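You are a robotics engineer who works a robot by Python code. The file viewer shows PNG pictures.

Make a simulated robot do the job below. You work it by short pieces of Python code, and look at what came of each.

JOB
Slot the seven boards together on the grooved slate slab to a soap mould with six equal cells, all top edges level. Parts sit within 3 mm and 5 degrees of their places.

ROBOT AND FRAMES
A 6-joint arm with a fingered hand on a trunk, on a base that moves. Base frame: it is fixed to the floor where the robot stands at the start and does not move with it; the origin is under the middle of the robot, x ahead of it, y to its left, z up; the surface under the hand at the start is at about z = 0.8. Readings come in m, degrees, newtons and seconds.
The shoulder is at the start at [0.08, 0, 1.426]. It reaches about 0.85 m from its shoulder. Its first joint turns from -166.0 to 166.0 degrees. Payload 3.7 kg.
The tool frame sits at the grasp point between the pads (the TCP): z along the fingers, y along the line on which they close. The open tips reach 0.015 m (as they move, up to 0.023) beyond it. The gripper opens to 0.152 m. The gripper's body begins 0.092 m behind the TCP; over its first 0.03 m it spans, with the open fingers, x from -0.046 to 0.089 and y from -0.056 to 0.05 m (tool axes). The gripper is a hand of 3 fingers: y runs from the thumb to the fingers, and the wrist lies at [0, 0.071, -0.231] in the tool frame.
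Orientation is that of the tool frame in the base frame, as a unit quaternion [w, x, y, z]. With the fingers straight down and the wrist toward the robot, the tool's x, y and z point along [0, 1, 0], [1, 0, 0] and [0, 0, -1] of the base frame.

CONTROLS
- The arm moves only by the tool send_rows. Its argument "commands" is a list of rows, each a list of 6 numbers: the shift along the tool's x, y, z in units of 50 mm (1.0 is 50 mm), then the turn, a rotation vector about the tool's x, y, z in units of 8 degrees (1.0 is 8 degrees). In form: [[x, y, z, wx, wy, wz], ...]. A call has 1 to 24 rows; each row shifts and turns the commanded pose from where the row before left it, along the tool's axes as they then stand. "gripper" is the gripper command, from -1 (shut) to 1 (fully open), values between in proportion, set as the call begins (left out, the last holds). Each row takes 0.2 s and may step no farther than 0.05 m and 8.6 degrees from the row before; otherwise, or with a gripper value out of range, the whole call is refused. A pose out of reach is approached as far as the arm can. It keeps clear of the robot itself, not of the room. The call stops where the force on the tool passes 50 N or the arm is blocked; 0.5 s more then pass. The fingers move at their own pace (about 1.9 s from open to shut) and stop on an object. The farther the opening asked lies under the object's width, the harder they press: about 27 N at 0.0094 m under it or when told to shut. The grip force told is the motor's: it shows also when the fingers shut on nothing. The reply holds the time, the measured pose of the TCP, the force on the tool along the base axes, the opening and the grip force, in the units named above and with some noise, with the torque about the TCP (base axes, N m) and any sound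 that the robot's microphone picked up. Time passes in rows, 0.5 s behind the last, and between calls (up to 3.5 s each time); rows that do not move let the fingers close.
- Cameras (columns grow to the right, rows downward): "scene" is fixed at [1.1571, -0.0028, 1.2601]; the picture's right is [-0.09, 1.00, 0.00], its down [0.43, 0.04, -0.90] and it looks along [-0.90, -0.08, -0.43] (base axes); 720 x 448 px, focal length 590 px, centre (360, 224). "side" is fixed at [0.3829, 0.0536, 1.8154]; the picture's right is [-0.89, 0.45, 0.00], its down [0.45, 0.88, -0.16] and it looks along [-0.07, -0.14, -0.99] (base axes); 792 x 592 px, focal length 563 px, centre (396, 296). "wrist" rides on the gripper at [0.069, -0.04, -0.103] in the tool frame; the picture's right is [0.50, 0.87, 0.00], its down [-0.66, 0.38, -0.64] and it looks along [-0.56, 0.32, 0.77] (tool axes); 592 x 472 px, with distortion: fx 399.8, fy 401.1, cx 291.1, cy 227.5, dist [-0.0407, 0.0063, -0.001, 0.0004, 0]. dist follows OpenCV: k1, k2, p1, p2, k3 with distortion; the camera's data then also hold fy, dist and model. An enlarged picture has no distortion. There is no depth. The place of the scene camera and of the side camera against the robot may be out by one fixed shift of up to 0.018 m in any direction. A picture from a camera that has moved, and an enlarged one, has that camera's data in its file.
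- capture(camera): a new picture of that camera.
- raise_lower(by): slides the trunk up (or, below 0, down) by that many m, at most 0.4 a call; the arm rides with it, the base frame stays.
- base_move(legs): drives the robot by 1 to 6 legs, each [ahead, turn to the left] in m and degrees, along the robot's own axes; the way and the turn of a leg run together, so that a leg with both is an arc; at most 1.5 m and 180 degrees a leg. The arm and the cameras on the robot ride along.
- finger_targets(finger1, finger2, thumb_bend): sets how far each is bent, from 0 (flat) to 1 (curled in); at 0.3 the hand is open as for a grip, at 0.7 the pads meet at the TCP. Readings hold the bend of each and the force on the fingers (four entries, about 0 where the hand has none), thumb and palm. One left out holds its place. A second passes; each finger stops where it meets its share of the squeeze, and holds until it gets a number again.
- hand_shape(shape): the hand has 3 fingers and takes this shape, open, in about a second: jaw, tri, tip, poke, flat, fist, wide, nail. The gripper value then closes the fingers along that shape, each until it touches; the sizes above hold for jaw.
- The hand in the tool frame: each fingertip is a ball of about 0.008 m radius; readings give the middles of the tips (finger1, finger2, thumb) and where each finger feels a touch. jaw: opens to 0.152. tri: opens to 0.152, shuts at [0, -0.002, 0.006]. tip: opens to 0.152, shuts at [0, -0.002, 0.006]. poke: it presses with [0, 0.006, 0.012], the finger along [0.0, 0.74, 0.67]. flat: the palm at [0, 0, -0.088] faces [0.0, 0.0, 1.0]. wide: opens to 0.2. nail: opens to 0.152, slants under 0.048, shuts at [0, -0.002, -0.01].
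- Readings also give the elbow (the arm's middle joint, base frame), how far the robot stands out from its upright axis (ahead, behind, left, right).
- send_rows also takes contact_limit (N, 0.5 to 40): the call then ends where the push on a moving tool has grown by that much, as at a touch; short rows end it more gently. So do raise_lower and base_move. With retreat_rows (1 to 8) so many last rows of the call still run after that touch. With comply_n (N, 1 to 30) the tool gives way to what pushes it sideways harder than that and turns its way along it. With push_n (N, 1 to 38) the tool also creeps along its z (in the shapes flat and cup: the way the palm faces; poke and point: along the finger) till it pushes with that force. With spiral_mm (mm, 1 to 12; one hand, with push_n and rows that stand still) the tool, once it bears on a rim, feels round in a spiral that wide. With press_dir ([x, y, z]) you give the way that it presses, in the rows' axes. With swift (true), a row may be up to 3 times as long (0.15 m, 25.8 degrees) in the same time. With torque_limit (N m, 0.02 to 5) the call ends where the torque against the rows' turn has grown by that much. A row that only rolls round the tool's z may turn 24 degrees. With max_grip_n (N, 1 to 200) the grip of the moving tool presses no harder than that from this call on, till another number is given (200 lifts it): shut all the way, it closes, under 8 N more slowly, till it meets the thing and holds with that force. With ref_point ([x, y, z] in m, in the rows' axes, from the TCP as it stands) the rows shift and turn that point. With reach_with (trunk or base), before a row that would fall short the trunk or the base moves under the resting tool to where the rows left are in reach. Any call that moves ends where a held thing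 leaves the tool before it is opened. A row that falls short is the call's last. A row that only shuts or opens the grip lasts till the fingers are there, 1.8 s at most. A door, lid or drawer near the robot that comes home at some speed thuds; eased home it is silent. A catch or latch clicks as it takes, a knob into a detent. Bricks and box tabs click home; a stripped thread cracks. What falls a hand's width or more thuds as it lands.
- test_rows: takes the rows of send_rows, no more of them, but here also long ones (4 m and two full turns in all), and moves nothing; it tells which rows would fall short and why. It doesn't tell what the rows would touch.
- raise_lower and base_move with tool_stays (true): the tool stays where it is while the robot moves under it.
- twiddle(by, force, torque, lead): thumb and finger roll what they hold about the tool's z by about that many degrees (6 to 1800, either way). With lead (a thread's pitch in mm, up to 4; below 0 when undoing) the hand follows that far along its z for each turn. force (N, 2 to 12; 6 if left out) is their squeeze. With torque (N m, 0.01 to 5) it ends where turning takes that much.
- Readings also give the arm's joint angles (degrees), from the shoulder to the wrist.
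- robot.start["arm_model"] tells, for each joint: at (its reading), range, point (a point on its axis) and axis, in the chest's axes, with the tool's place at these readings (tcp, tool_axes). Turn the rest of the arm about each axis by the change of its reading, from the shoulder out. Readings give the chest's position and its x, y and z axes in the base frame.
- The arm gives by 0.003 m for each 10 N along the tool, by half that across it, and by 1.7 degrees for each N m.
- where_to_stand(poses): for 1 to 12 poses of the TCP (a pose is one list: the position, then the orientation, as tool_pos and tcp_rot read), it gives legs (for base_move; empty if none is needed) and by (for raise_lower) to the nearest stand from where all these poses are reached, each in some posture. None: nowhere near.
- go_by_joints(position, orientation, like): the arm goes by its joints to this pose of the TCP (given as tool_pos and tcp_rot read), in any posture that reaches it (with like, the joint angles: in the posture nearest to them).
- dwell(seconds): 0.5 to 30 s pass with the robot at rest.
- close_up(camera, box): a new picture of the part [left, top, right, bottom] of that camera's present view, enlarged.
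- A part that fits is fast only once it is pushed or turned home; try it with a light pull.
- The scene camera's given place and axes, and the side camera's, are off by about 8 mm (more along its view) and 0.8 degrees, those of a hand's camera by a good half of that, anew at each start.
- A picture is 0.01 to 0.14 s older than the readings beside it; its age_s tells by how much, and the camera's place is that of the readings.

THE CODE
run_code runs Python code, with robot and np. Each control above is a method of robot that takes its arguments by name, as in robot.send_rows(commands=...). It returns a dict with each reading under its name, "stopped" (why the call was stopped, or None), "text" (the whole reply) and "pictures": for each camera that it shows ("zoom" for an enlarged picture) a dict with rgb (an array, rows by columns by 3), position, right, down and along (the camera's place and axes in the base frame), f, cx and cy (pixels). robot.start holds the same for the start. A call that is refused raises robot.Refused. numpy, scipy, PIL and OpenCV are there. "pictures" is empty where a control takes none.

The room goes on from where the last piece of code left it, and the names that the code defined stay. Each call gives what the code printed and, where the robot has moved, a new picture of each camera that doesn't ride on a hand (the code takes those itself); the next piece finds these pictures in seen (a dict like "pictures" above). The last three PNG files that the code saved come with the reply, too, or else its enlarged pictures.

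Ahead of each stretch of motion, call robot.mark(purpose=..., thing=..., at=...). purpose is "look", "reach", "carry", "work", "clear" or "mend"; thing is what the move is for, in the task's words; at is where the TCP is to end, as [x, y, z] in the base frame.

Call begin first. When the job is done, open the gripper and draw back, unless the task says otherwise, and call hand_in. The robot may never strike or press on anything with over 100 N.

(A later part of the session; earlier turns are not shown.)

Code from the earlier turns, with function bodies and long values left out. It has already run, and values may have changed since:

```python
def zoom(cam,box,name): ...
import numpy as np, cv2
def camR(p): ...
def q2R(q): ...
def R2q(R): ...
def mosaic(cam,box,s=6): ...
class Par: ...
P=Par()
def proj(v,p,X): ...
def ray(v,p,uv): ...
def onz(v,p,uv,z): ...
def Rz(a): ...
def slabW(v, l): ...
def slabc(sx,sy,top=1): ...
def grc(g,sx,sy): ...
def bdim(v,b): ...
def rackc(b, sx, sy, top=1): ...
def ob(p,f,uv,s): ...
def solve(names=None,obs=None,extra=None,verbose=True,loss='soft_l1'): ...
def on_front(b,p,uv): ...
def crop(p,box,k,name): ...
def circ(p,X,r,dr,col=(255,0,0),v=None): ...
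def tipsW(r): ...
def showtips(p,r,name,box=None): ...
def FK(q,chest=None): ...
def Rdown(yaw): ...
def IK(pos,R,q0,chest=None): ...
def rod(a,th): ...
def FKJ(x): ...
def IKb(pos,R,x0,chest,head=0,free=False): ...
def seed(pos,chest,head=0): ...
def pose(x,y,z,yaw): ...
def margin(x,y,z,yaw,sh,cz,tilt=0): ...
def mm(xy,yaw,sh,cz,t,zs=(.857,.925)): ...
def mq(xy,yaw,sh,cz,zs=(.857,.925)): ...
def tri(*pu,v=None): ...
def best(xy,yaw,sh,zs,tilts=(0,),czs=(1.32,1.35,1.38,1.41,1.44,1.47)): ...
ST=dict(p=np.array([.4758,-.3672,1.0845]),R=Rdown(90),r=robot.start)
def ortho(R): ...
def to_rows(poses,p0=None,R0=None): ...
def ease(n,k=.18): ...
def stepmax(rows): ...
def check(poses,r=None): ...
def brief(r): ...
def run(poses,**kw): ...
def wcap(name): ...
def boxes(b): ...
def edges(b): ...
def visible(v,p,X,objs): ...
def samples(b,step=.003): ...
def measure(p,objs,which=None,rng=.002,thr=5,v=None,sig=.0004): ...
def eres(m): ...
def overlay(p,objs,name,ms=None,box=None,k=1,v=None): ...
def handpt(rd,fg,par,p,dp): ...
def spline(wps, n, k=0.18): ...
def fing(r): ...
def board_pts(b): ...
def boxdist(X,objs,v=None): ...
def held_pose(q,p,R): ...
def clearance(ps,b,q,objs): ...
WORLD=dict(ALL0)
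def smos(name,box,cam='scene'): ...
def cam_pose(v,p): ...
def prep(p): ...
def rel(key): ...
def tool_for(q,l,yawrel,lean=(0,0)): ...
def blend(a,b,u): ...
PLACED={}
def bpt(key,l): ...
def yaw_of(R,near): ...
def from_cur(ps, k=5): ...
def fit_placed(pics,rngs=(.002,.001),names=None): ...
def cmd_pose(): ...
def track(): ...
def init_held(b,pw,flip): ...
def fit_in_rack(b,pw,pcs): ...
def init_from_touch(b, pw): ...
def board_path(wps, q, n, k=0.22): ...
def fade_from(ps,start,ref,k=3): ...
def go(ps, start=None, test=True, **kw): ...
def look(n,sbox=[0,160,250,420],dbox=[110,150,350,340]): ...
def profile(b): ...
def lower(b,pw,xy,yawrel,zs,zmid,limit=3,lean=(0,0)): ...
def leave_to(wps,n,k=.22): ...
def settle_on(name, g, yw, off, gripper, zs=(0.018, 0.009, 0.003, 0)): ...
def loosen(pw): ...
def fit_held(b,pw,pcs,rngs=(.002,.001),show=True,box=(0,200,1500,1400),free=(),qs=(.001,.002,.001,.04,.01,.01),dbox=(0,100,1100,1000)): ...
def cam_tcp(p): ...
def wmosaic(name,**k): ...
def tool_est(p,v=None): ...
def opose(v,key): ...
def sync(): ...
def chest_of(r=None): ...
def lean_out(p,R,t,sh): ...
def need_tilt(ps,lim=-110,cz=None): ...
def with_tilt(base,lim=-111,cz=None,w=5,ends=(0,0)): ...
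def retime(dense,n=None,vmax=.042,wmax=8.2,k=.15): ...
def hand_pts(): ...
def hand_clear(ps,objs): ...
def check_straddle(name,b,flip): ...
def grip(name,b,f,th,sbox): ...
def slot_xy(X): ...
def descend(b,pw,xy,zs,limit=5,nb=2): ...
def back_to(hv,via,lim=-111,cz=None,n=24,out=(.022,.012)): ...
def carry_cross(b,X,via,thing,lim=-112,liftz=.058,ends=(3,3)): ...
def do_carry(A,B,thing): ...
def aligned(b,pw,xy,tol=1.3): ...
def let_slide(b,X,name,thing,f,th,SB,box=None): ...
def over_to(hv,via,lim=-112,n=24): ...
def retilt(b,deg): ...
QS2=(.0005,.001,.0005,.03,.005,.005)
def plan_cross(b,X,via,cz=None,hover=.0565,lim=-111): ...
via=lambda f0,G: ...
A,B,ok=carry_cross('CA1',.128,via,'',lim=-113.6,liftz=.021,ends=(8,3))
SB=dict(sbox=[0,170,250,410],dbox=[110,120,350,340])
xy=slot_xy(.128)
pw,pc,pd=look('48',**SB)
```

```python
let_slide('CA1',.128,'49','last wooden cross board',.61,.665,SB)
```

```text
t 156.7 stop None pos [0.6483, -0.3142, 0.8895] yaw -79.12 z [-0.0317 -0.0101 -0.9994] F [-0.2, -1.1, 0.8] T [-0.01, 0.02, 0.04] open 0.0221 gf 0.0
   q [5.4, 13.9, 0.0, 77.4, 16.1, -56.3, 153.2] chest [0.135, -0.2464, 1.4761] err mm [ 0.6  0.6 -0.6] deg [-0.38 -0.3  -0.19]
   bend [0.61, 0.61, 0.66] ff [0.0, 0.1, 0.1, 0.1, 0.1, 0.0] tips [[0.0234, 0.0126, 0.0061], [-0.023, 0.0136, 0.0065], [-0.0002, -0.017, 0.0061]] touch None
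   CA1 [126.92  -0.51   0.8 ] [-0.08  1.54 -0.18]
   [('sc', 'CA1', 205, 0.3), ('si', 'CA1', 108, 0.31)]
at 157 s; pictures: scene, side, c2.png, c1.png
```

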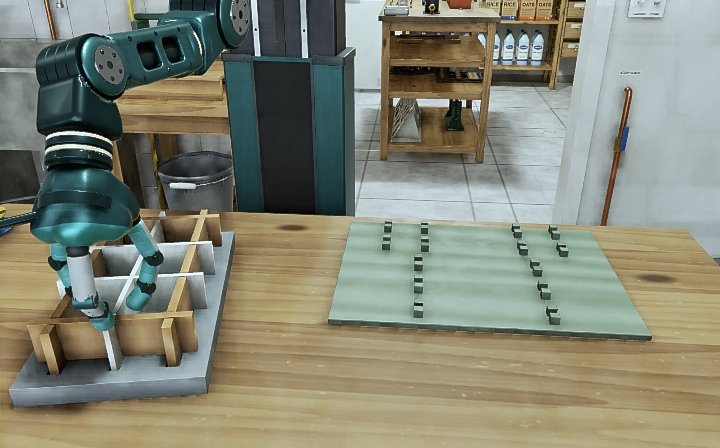

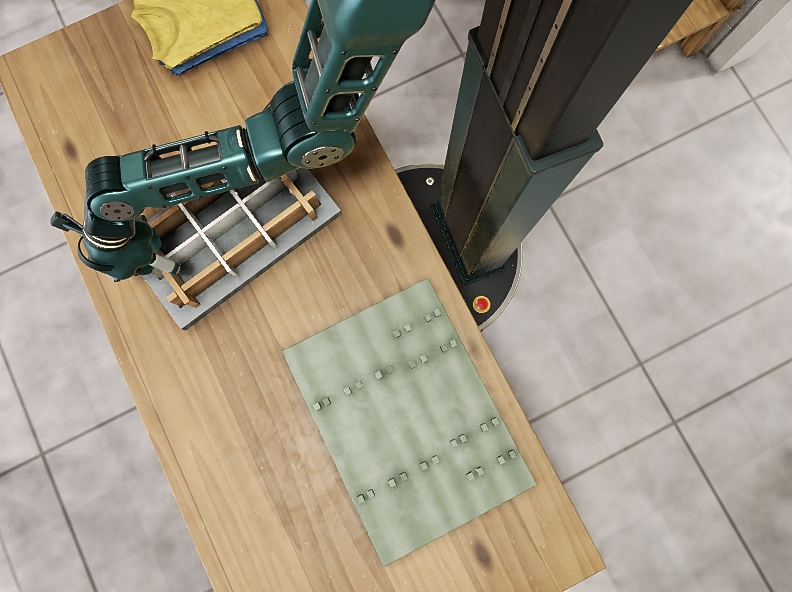

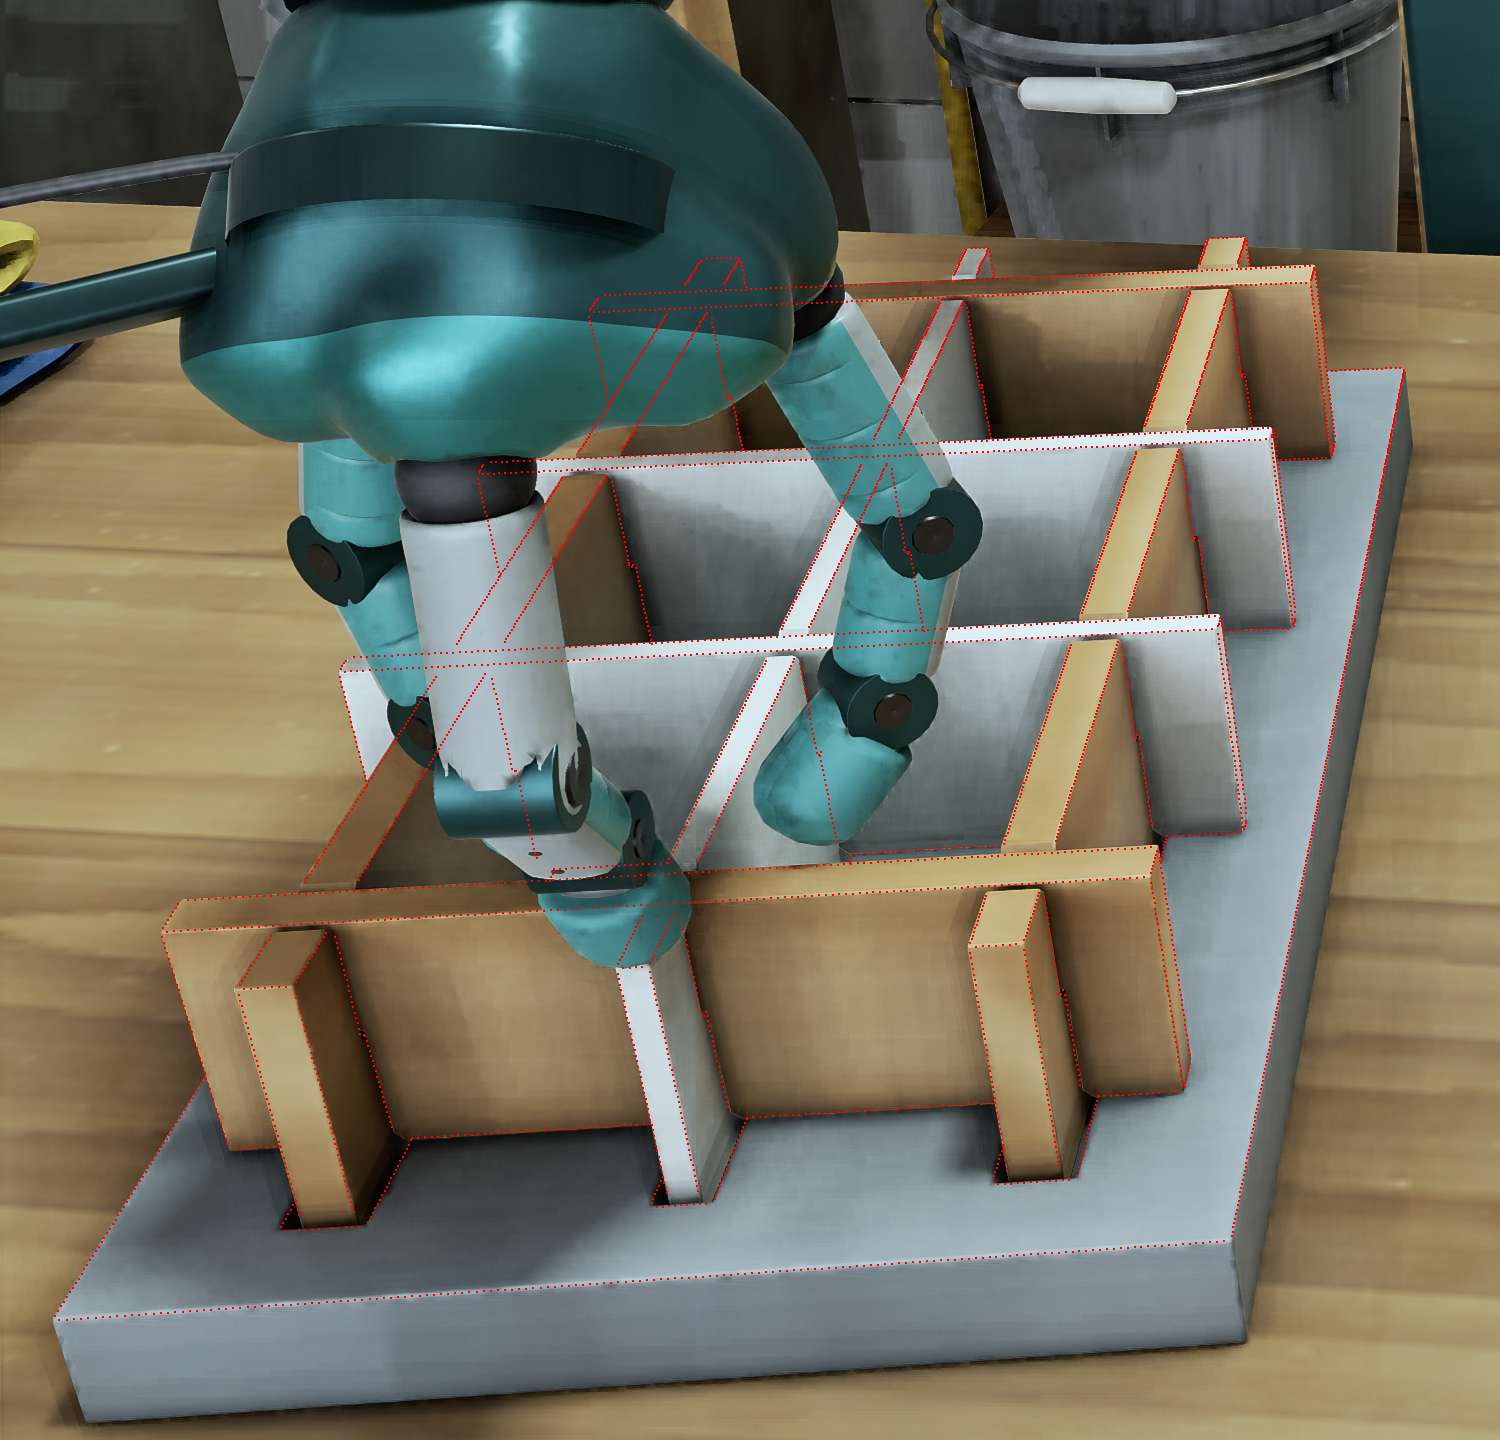

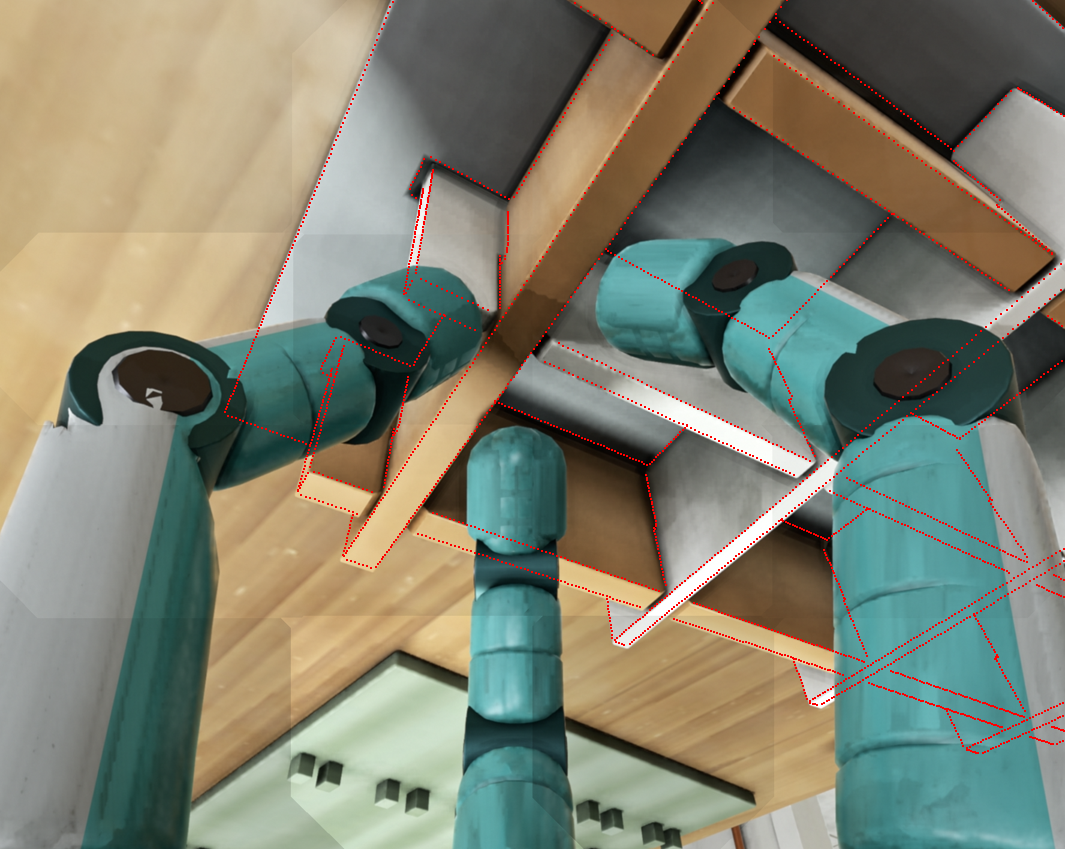

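```python
ST['p'],ST['R']=cmd_pose(); p0,R0=ST['p'].copy(),ST['R'].copy(); y0=yaw_of(R0,-79)
end=np.array([.59,-.17,1.02])
up=[(p0+[0,0,z],R0) for z in(.006,.018,.032)]
keep=(ST['p'],ST['R']); ST['p'],ST['R']=up[-1]
aw=retime(from_cur(spline([(up[-1][0],y0),(up[-1][0]+[-.004,.012,.035],y0+1),(p0+[-.025,.07,.11],y0+7),(end,y0+14)],40,.001),k=15),n=10,k=.2)
ST['p'],ST['R']=keep
t=robot.test_rows(commands=to_rows(up+aw))['text']; print(t); print(hand_clear(up+aw,WORLD)); print(np.round(check(up+aw)[-1],1))
assert t.startswith('every row')
robot.mark(purpose='clear',thing='finished soap mould',at=end.tolist())
r=go(up); assert r['stopped'] is None
r=go(aw,gripper=1); fing(r)
pc=smos('s50',[0,190,250,420]); pd=smos('d50',[110,120,350,340],'side')
for p in(pc,pd): prep(p); p['dp']='dp_m49'
ms=fit_placed([pc,pd]); O=dict(slab='slab',**PLACED); overlay(pc,O,'c2'); overlay(pd,O,'c3')
```

```text
every row is in reach
fingertips at the last pose, as now bent (base frame): [[0.588, -0.196, 1.014], [0.569, -0.156, 1.014], [0.605, -0.163, 1.014]]
[6, 18, 32, 40, 57, 78, 92, 104, 113, 120, 127, 132, 135]
[-15.6   6.9 115.1   9.8 -83.1 167.    0.    0.3  -0.2   1.1]
step [14.  0.]
t 157.8 stop None pos [0.6477, -0.3152, 0.9222] yaw -78.72 z [-0.0376 -0.008  -0.9993] F [0.3, 0.9, -0.6] T [-0.01, 0.03, -0.01] open 0.0221 gf 0.2
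   q [5.4, 13.8, 0.0, 84.6, 15.1, -63.6, 155.0] chest [0.1349, -0.2464, 1.4761] err mm [-0.6  0.5 -0.9] deg [-0.21  0.02  0.14]
step [24.   2.1]
t 160.3 stop None pos [0.5899, -0.1694, 1.0194] yaw -64.68 z [ 0.0034 -0.0021 -1.    ] F [-0.8, -0.3, 0.2] T [-0.01, -0.03, 0.0] open 0.1508 gf 0.1
   q [-15.7, 6.7, 0.0, 115.3, 9.7, -83.0, 166.9] chest [0.135, -0.2462, 1.4761] err mm [-0.1  0.6 -0.6] deg [-0.12 -0.19  0.18]
   bend [0.3, 0.3, 0.3] ff [0.0, 0.1, 0.1, 0.1, 0.1, 0.0] tips [[0.0733, 0.0418, 0.0062], [-0.0729, 0.0424, 0.0061], [0.0007, -0.0843, 0.0057]] touch None
   LB [  0.03 -62.68  -4.82] [-0.87 -0.04  0.07]
   LW [-0.04 -0.3  -5.13] [-0.42 -0.03 -0.09]
   LA [ 0.33 61.59 -5.09] [-0.26 -0.04 -0.04]
   CA2 [-128.55   -0.02    0.75] [ 0.03  0.31 -0.1 ]
   CW2 [-42.39   0.14   0.96] [-0.04  0.64 -0.03]
   CW1 [41.83 -0.39  0.86] [-0.    0.14 -0.11]
   CA1 [127.45  -0.4    0.97] [ 0.1   1.18 -0.28]
   [('sc', 'LB', 236, 0.32), ('sc', 'LW', 235, 0.27), ('sc', 'LA', 229, 0.29), ('sc', 'CA2', 166, 0.24), ('sc', 'CW2', 179, 0.26), ('sc', 'CW1', 187, 0.24), ('sc', 'CA1', 223, 0.39), ('si', 'LB', 65, 0.27), ('si', 'LW', 23, 0.41), ('si', 'LA', 154, 0.33), ('si', 'CA2', 102, 0.34), ('si', 'CW2', 79, 0.33), ('si', 'CW1', 94, 0.23), ('si', 'CA1', 11, 0.61)]
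at 160 s; pictures: scene, side, c2.png, c3.png
```

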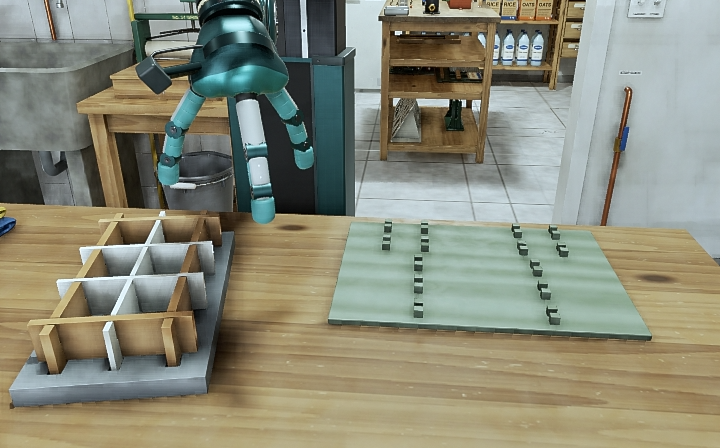

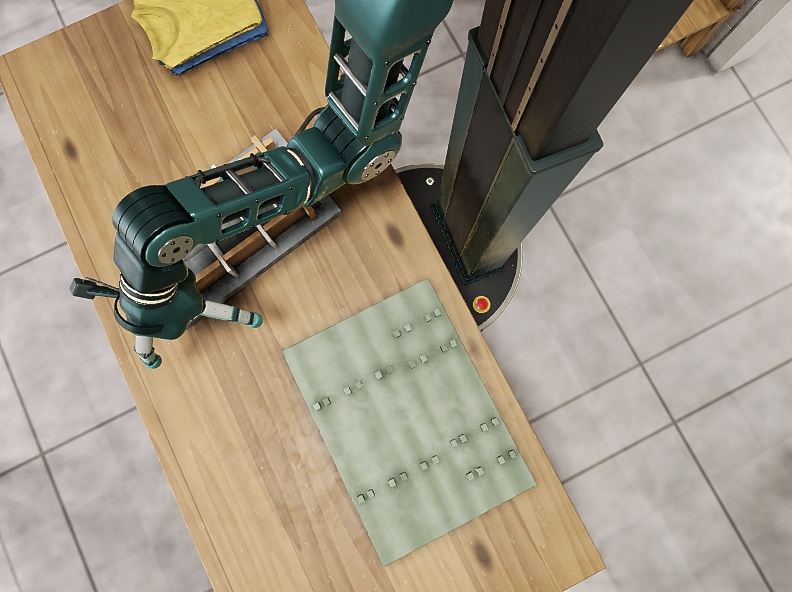

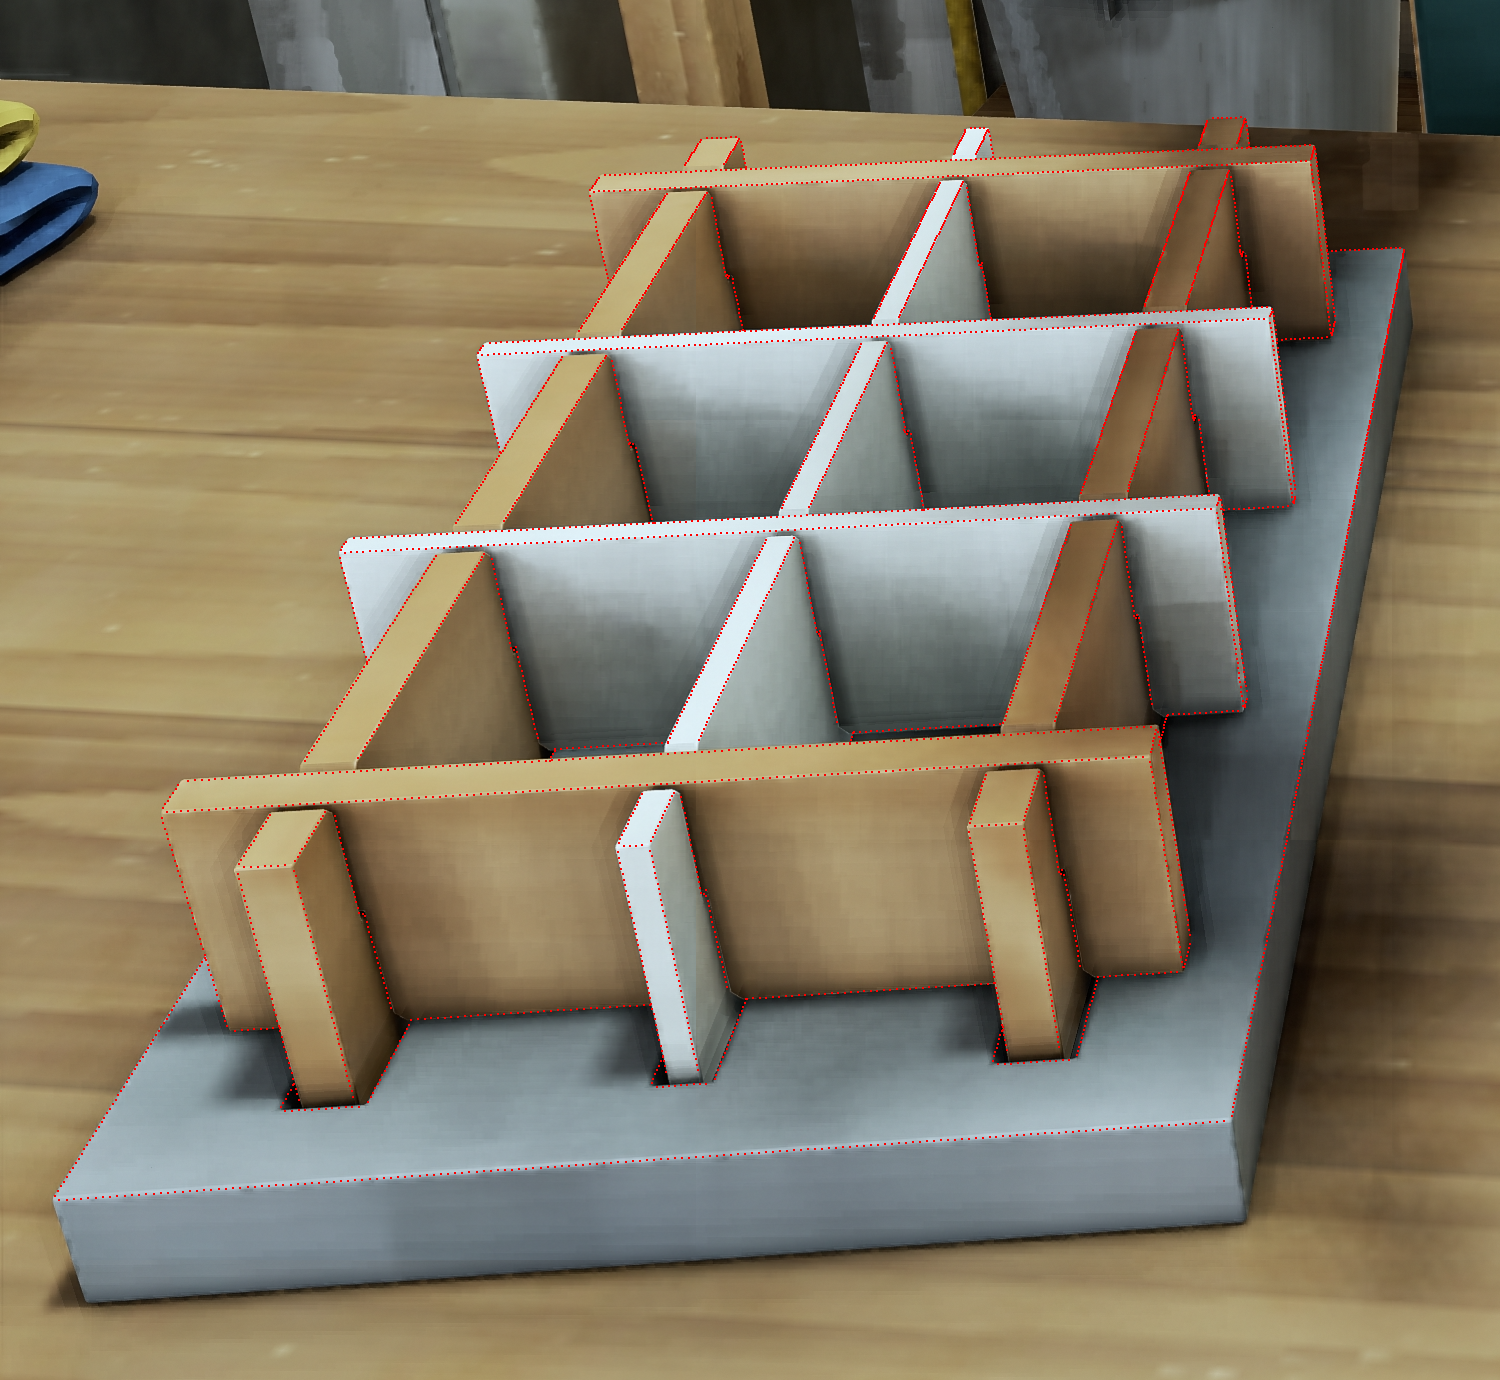

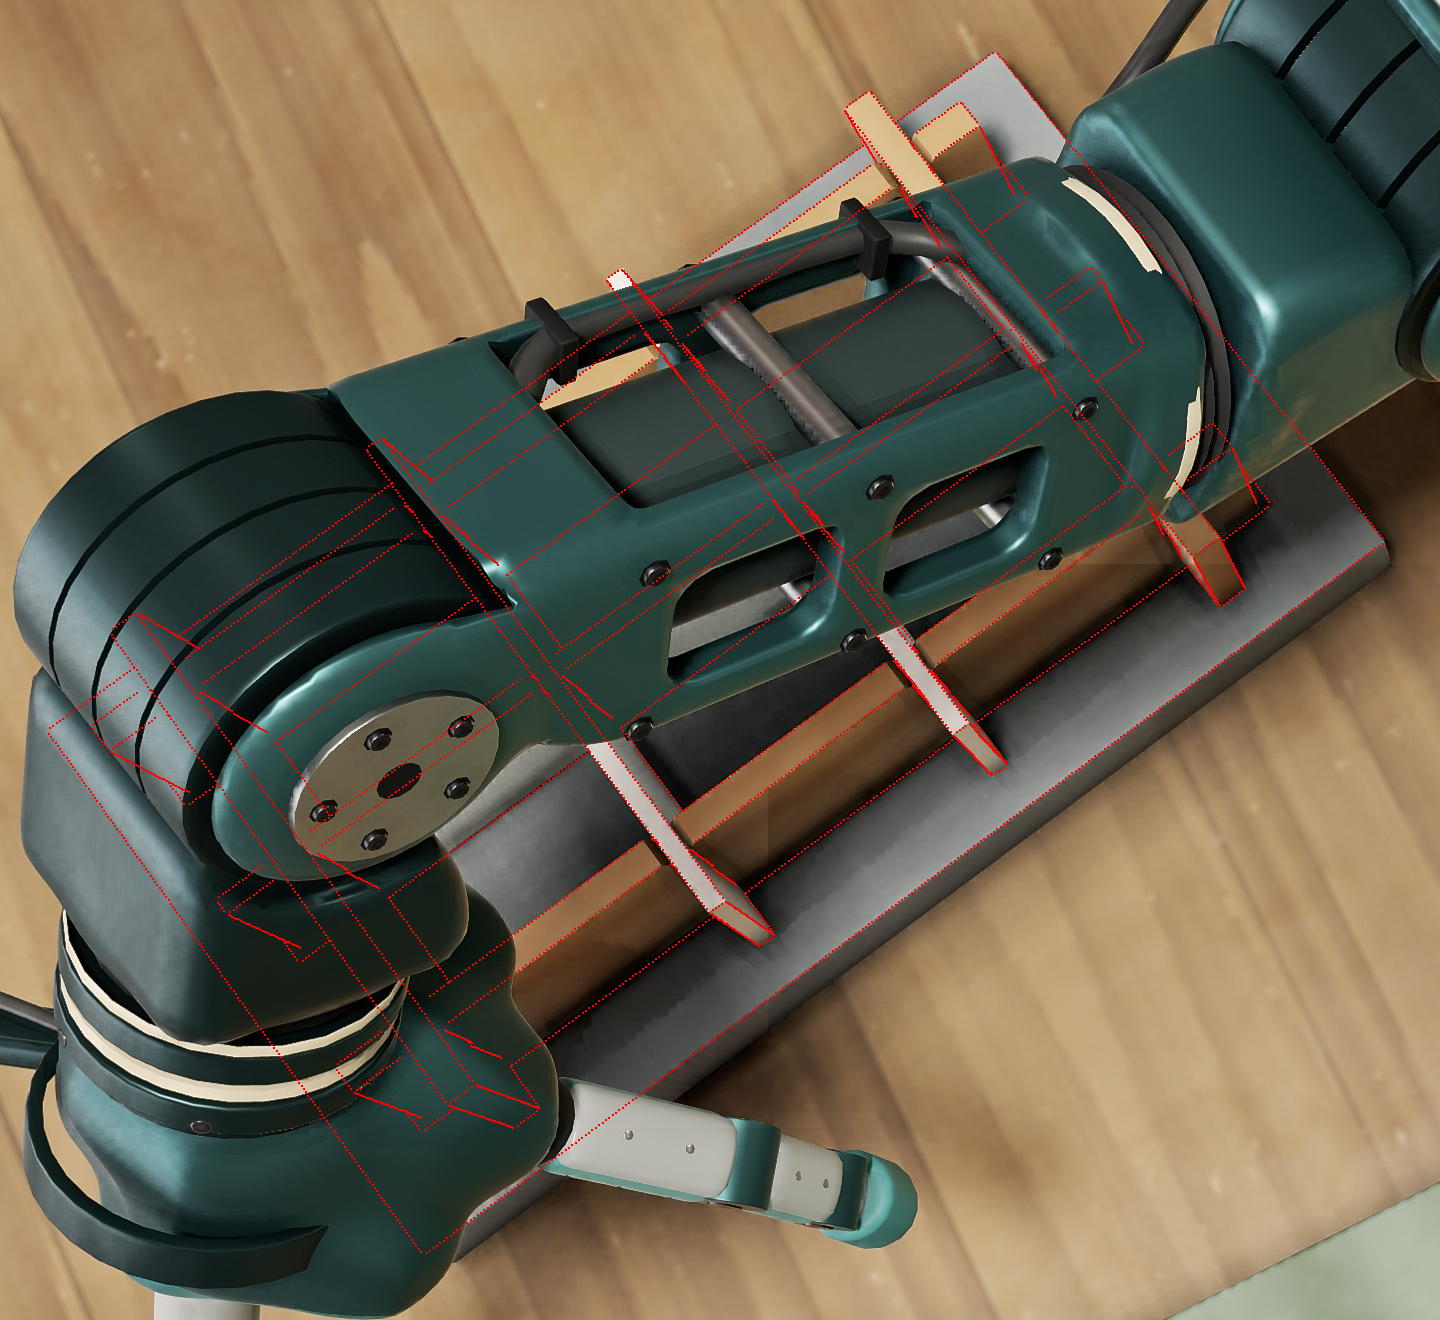

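```python
Rs,ts=opose(P.v,'slab')
for b,k in PLACED.items():
    A_=board_pts(b); R,t=opose(P.v,k); h=A_[:,2].max(); L=np.abs(A_[:,0]).max()
    e=[(Rs.T@(t+R@np.array([s*L,0,h])-ts))*1000 for s in(-1,1)]
    print(b,'top ends',np.round(e[0],1),np.round(e[1],1))
from PIL import Image
Image.fromarray(robot.capture(camera='wrist')['pictures']['wrist']['rgb']).save('w.png')
Image.fromarray(robot.close_up(camera='scene',box=[0,190,260,420])['pictures']['zoom']['rgb']).save('s.png')
```

```text
LB top ends [152.  -62.1  22.9] [-152.   -62.5   22.7]
LW top ends [151.9  -0.3  22.6] [-152.1    0.1   22.4]
LA top ends [152.3  61.6  22.7] [-151.7   61.8   22.5]
CA2 top ends [-128.3   86.    25.4] [-128.6  -86.    25.4]
CW2 top ends [-42.1  86.2  25.5] [-42.2 -85.8  25.7]
CW1 top ends [42.1 85.6 25.5] [ 41.7 -86.4  25.5]
CA1 top ends [128.4  85.6  25.8] [127.5 -86.4  25.5]
at 160 s; pictures: w.png, s.png
```

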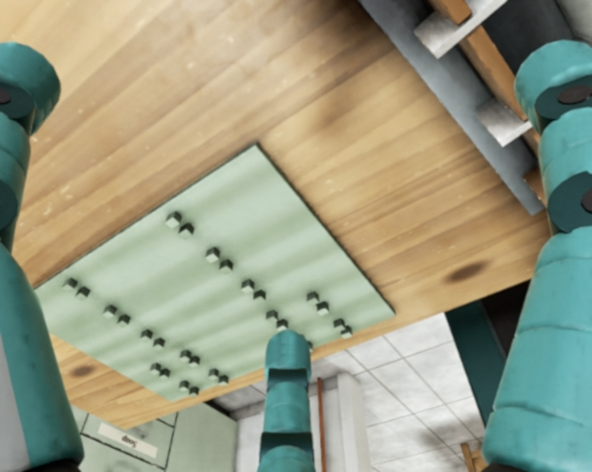

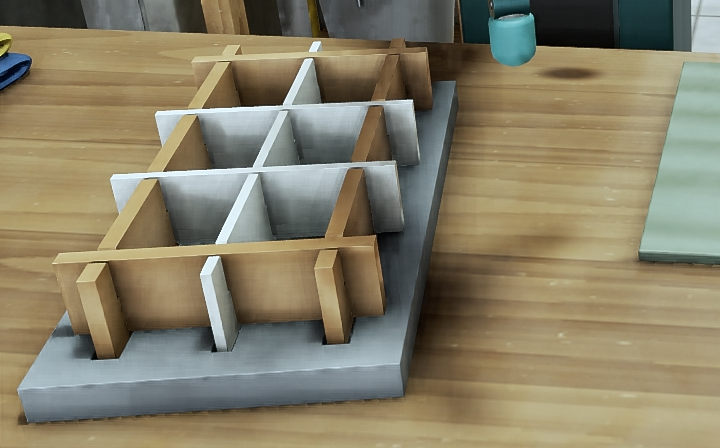

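```python
for b,k in PLACED.items():
    pr,t_,L,H=profile(b); R,t=opose(P.v,k)
    e=[(Rs.T@(t+R@np.array([s*L/2,0,H])-ts))*1000 for s in(-1,1)]
    print(b,'top ends',np.round(e[0],1),np.round(e[1],1))
```

```text
LB top ends [152.  -61.7  50.6] [-152.   -62.    50.4]
LW top ends [151.9  -0.1  50.3] [-152.1    0.4   50.1]
LA top ends [152.3  61.7  50.3] [-151.7   61.9   50.1]
CA2 top ends [-128.1   85.9   50.1] [-128.4  -86.1   50. ]
CW2 top ends [-41.8  86.2  50.2] [-41.9 -85.8  50.3]
CW1 top ends [42.1 85.6 50.2] [ 41.8 -86.4  50.2]
CA1 top ends [128.9  85.5  50.4] [128.  -86.5  50.1]
at 160 s; pictures: none, as the robot has not moved
```

Request:
hand_in()

```text
Handed in.
```

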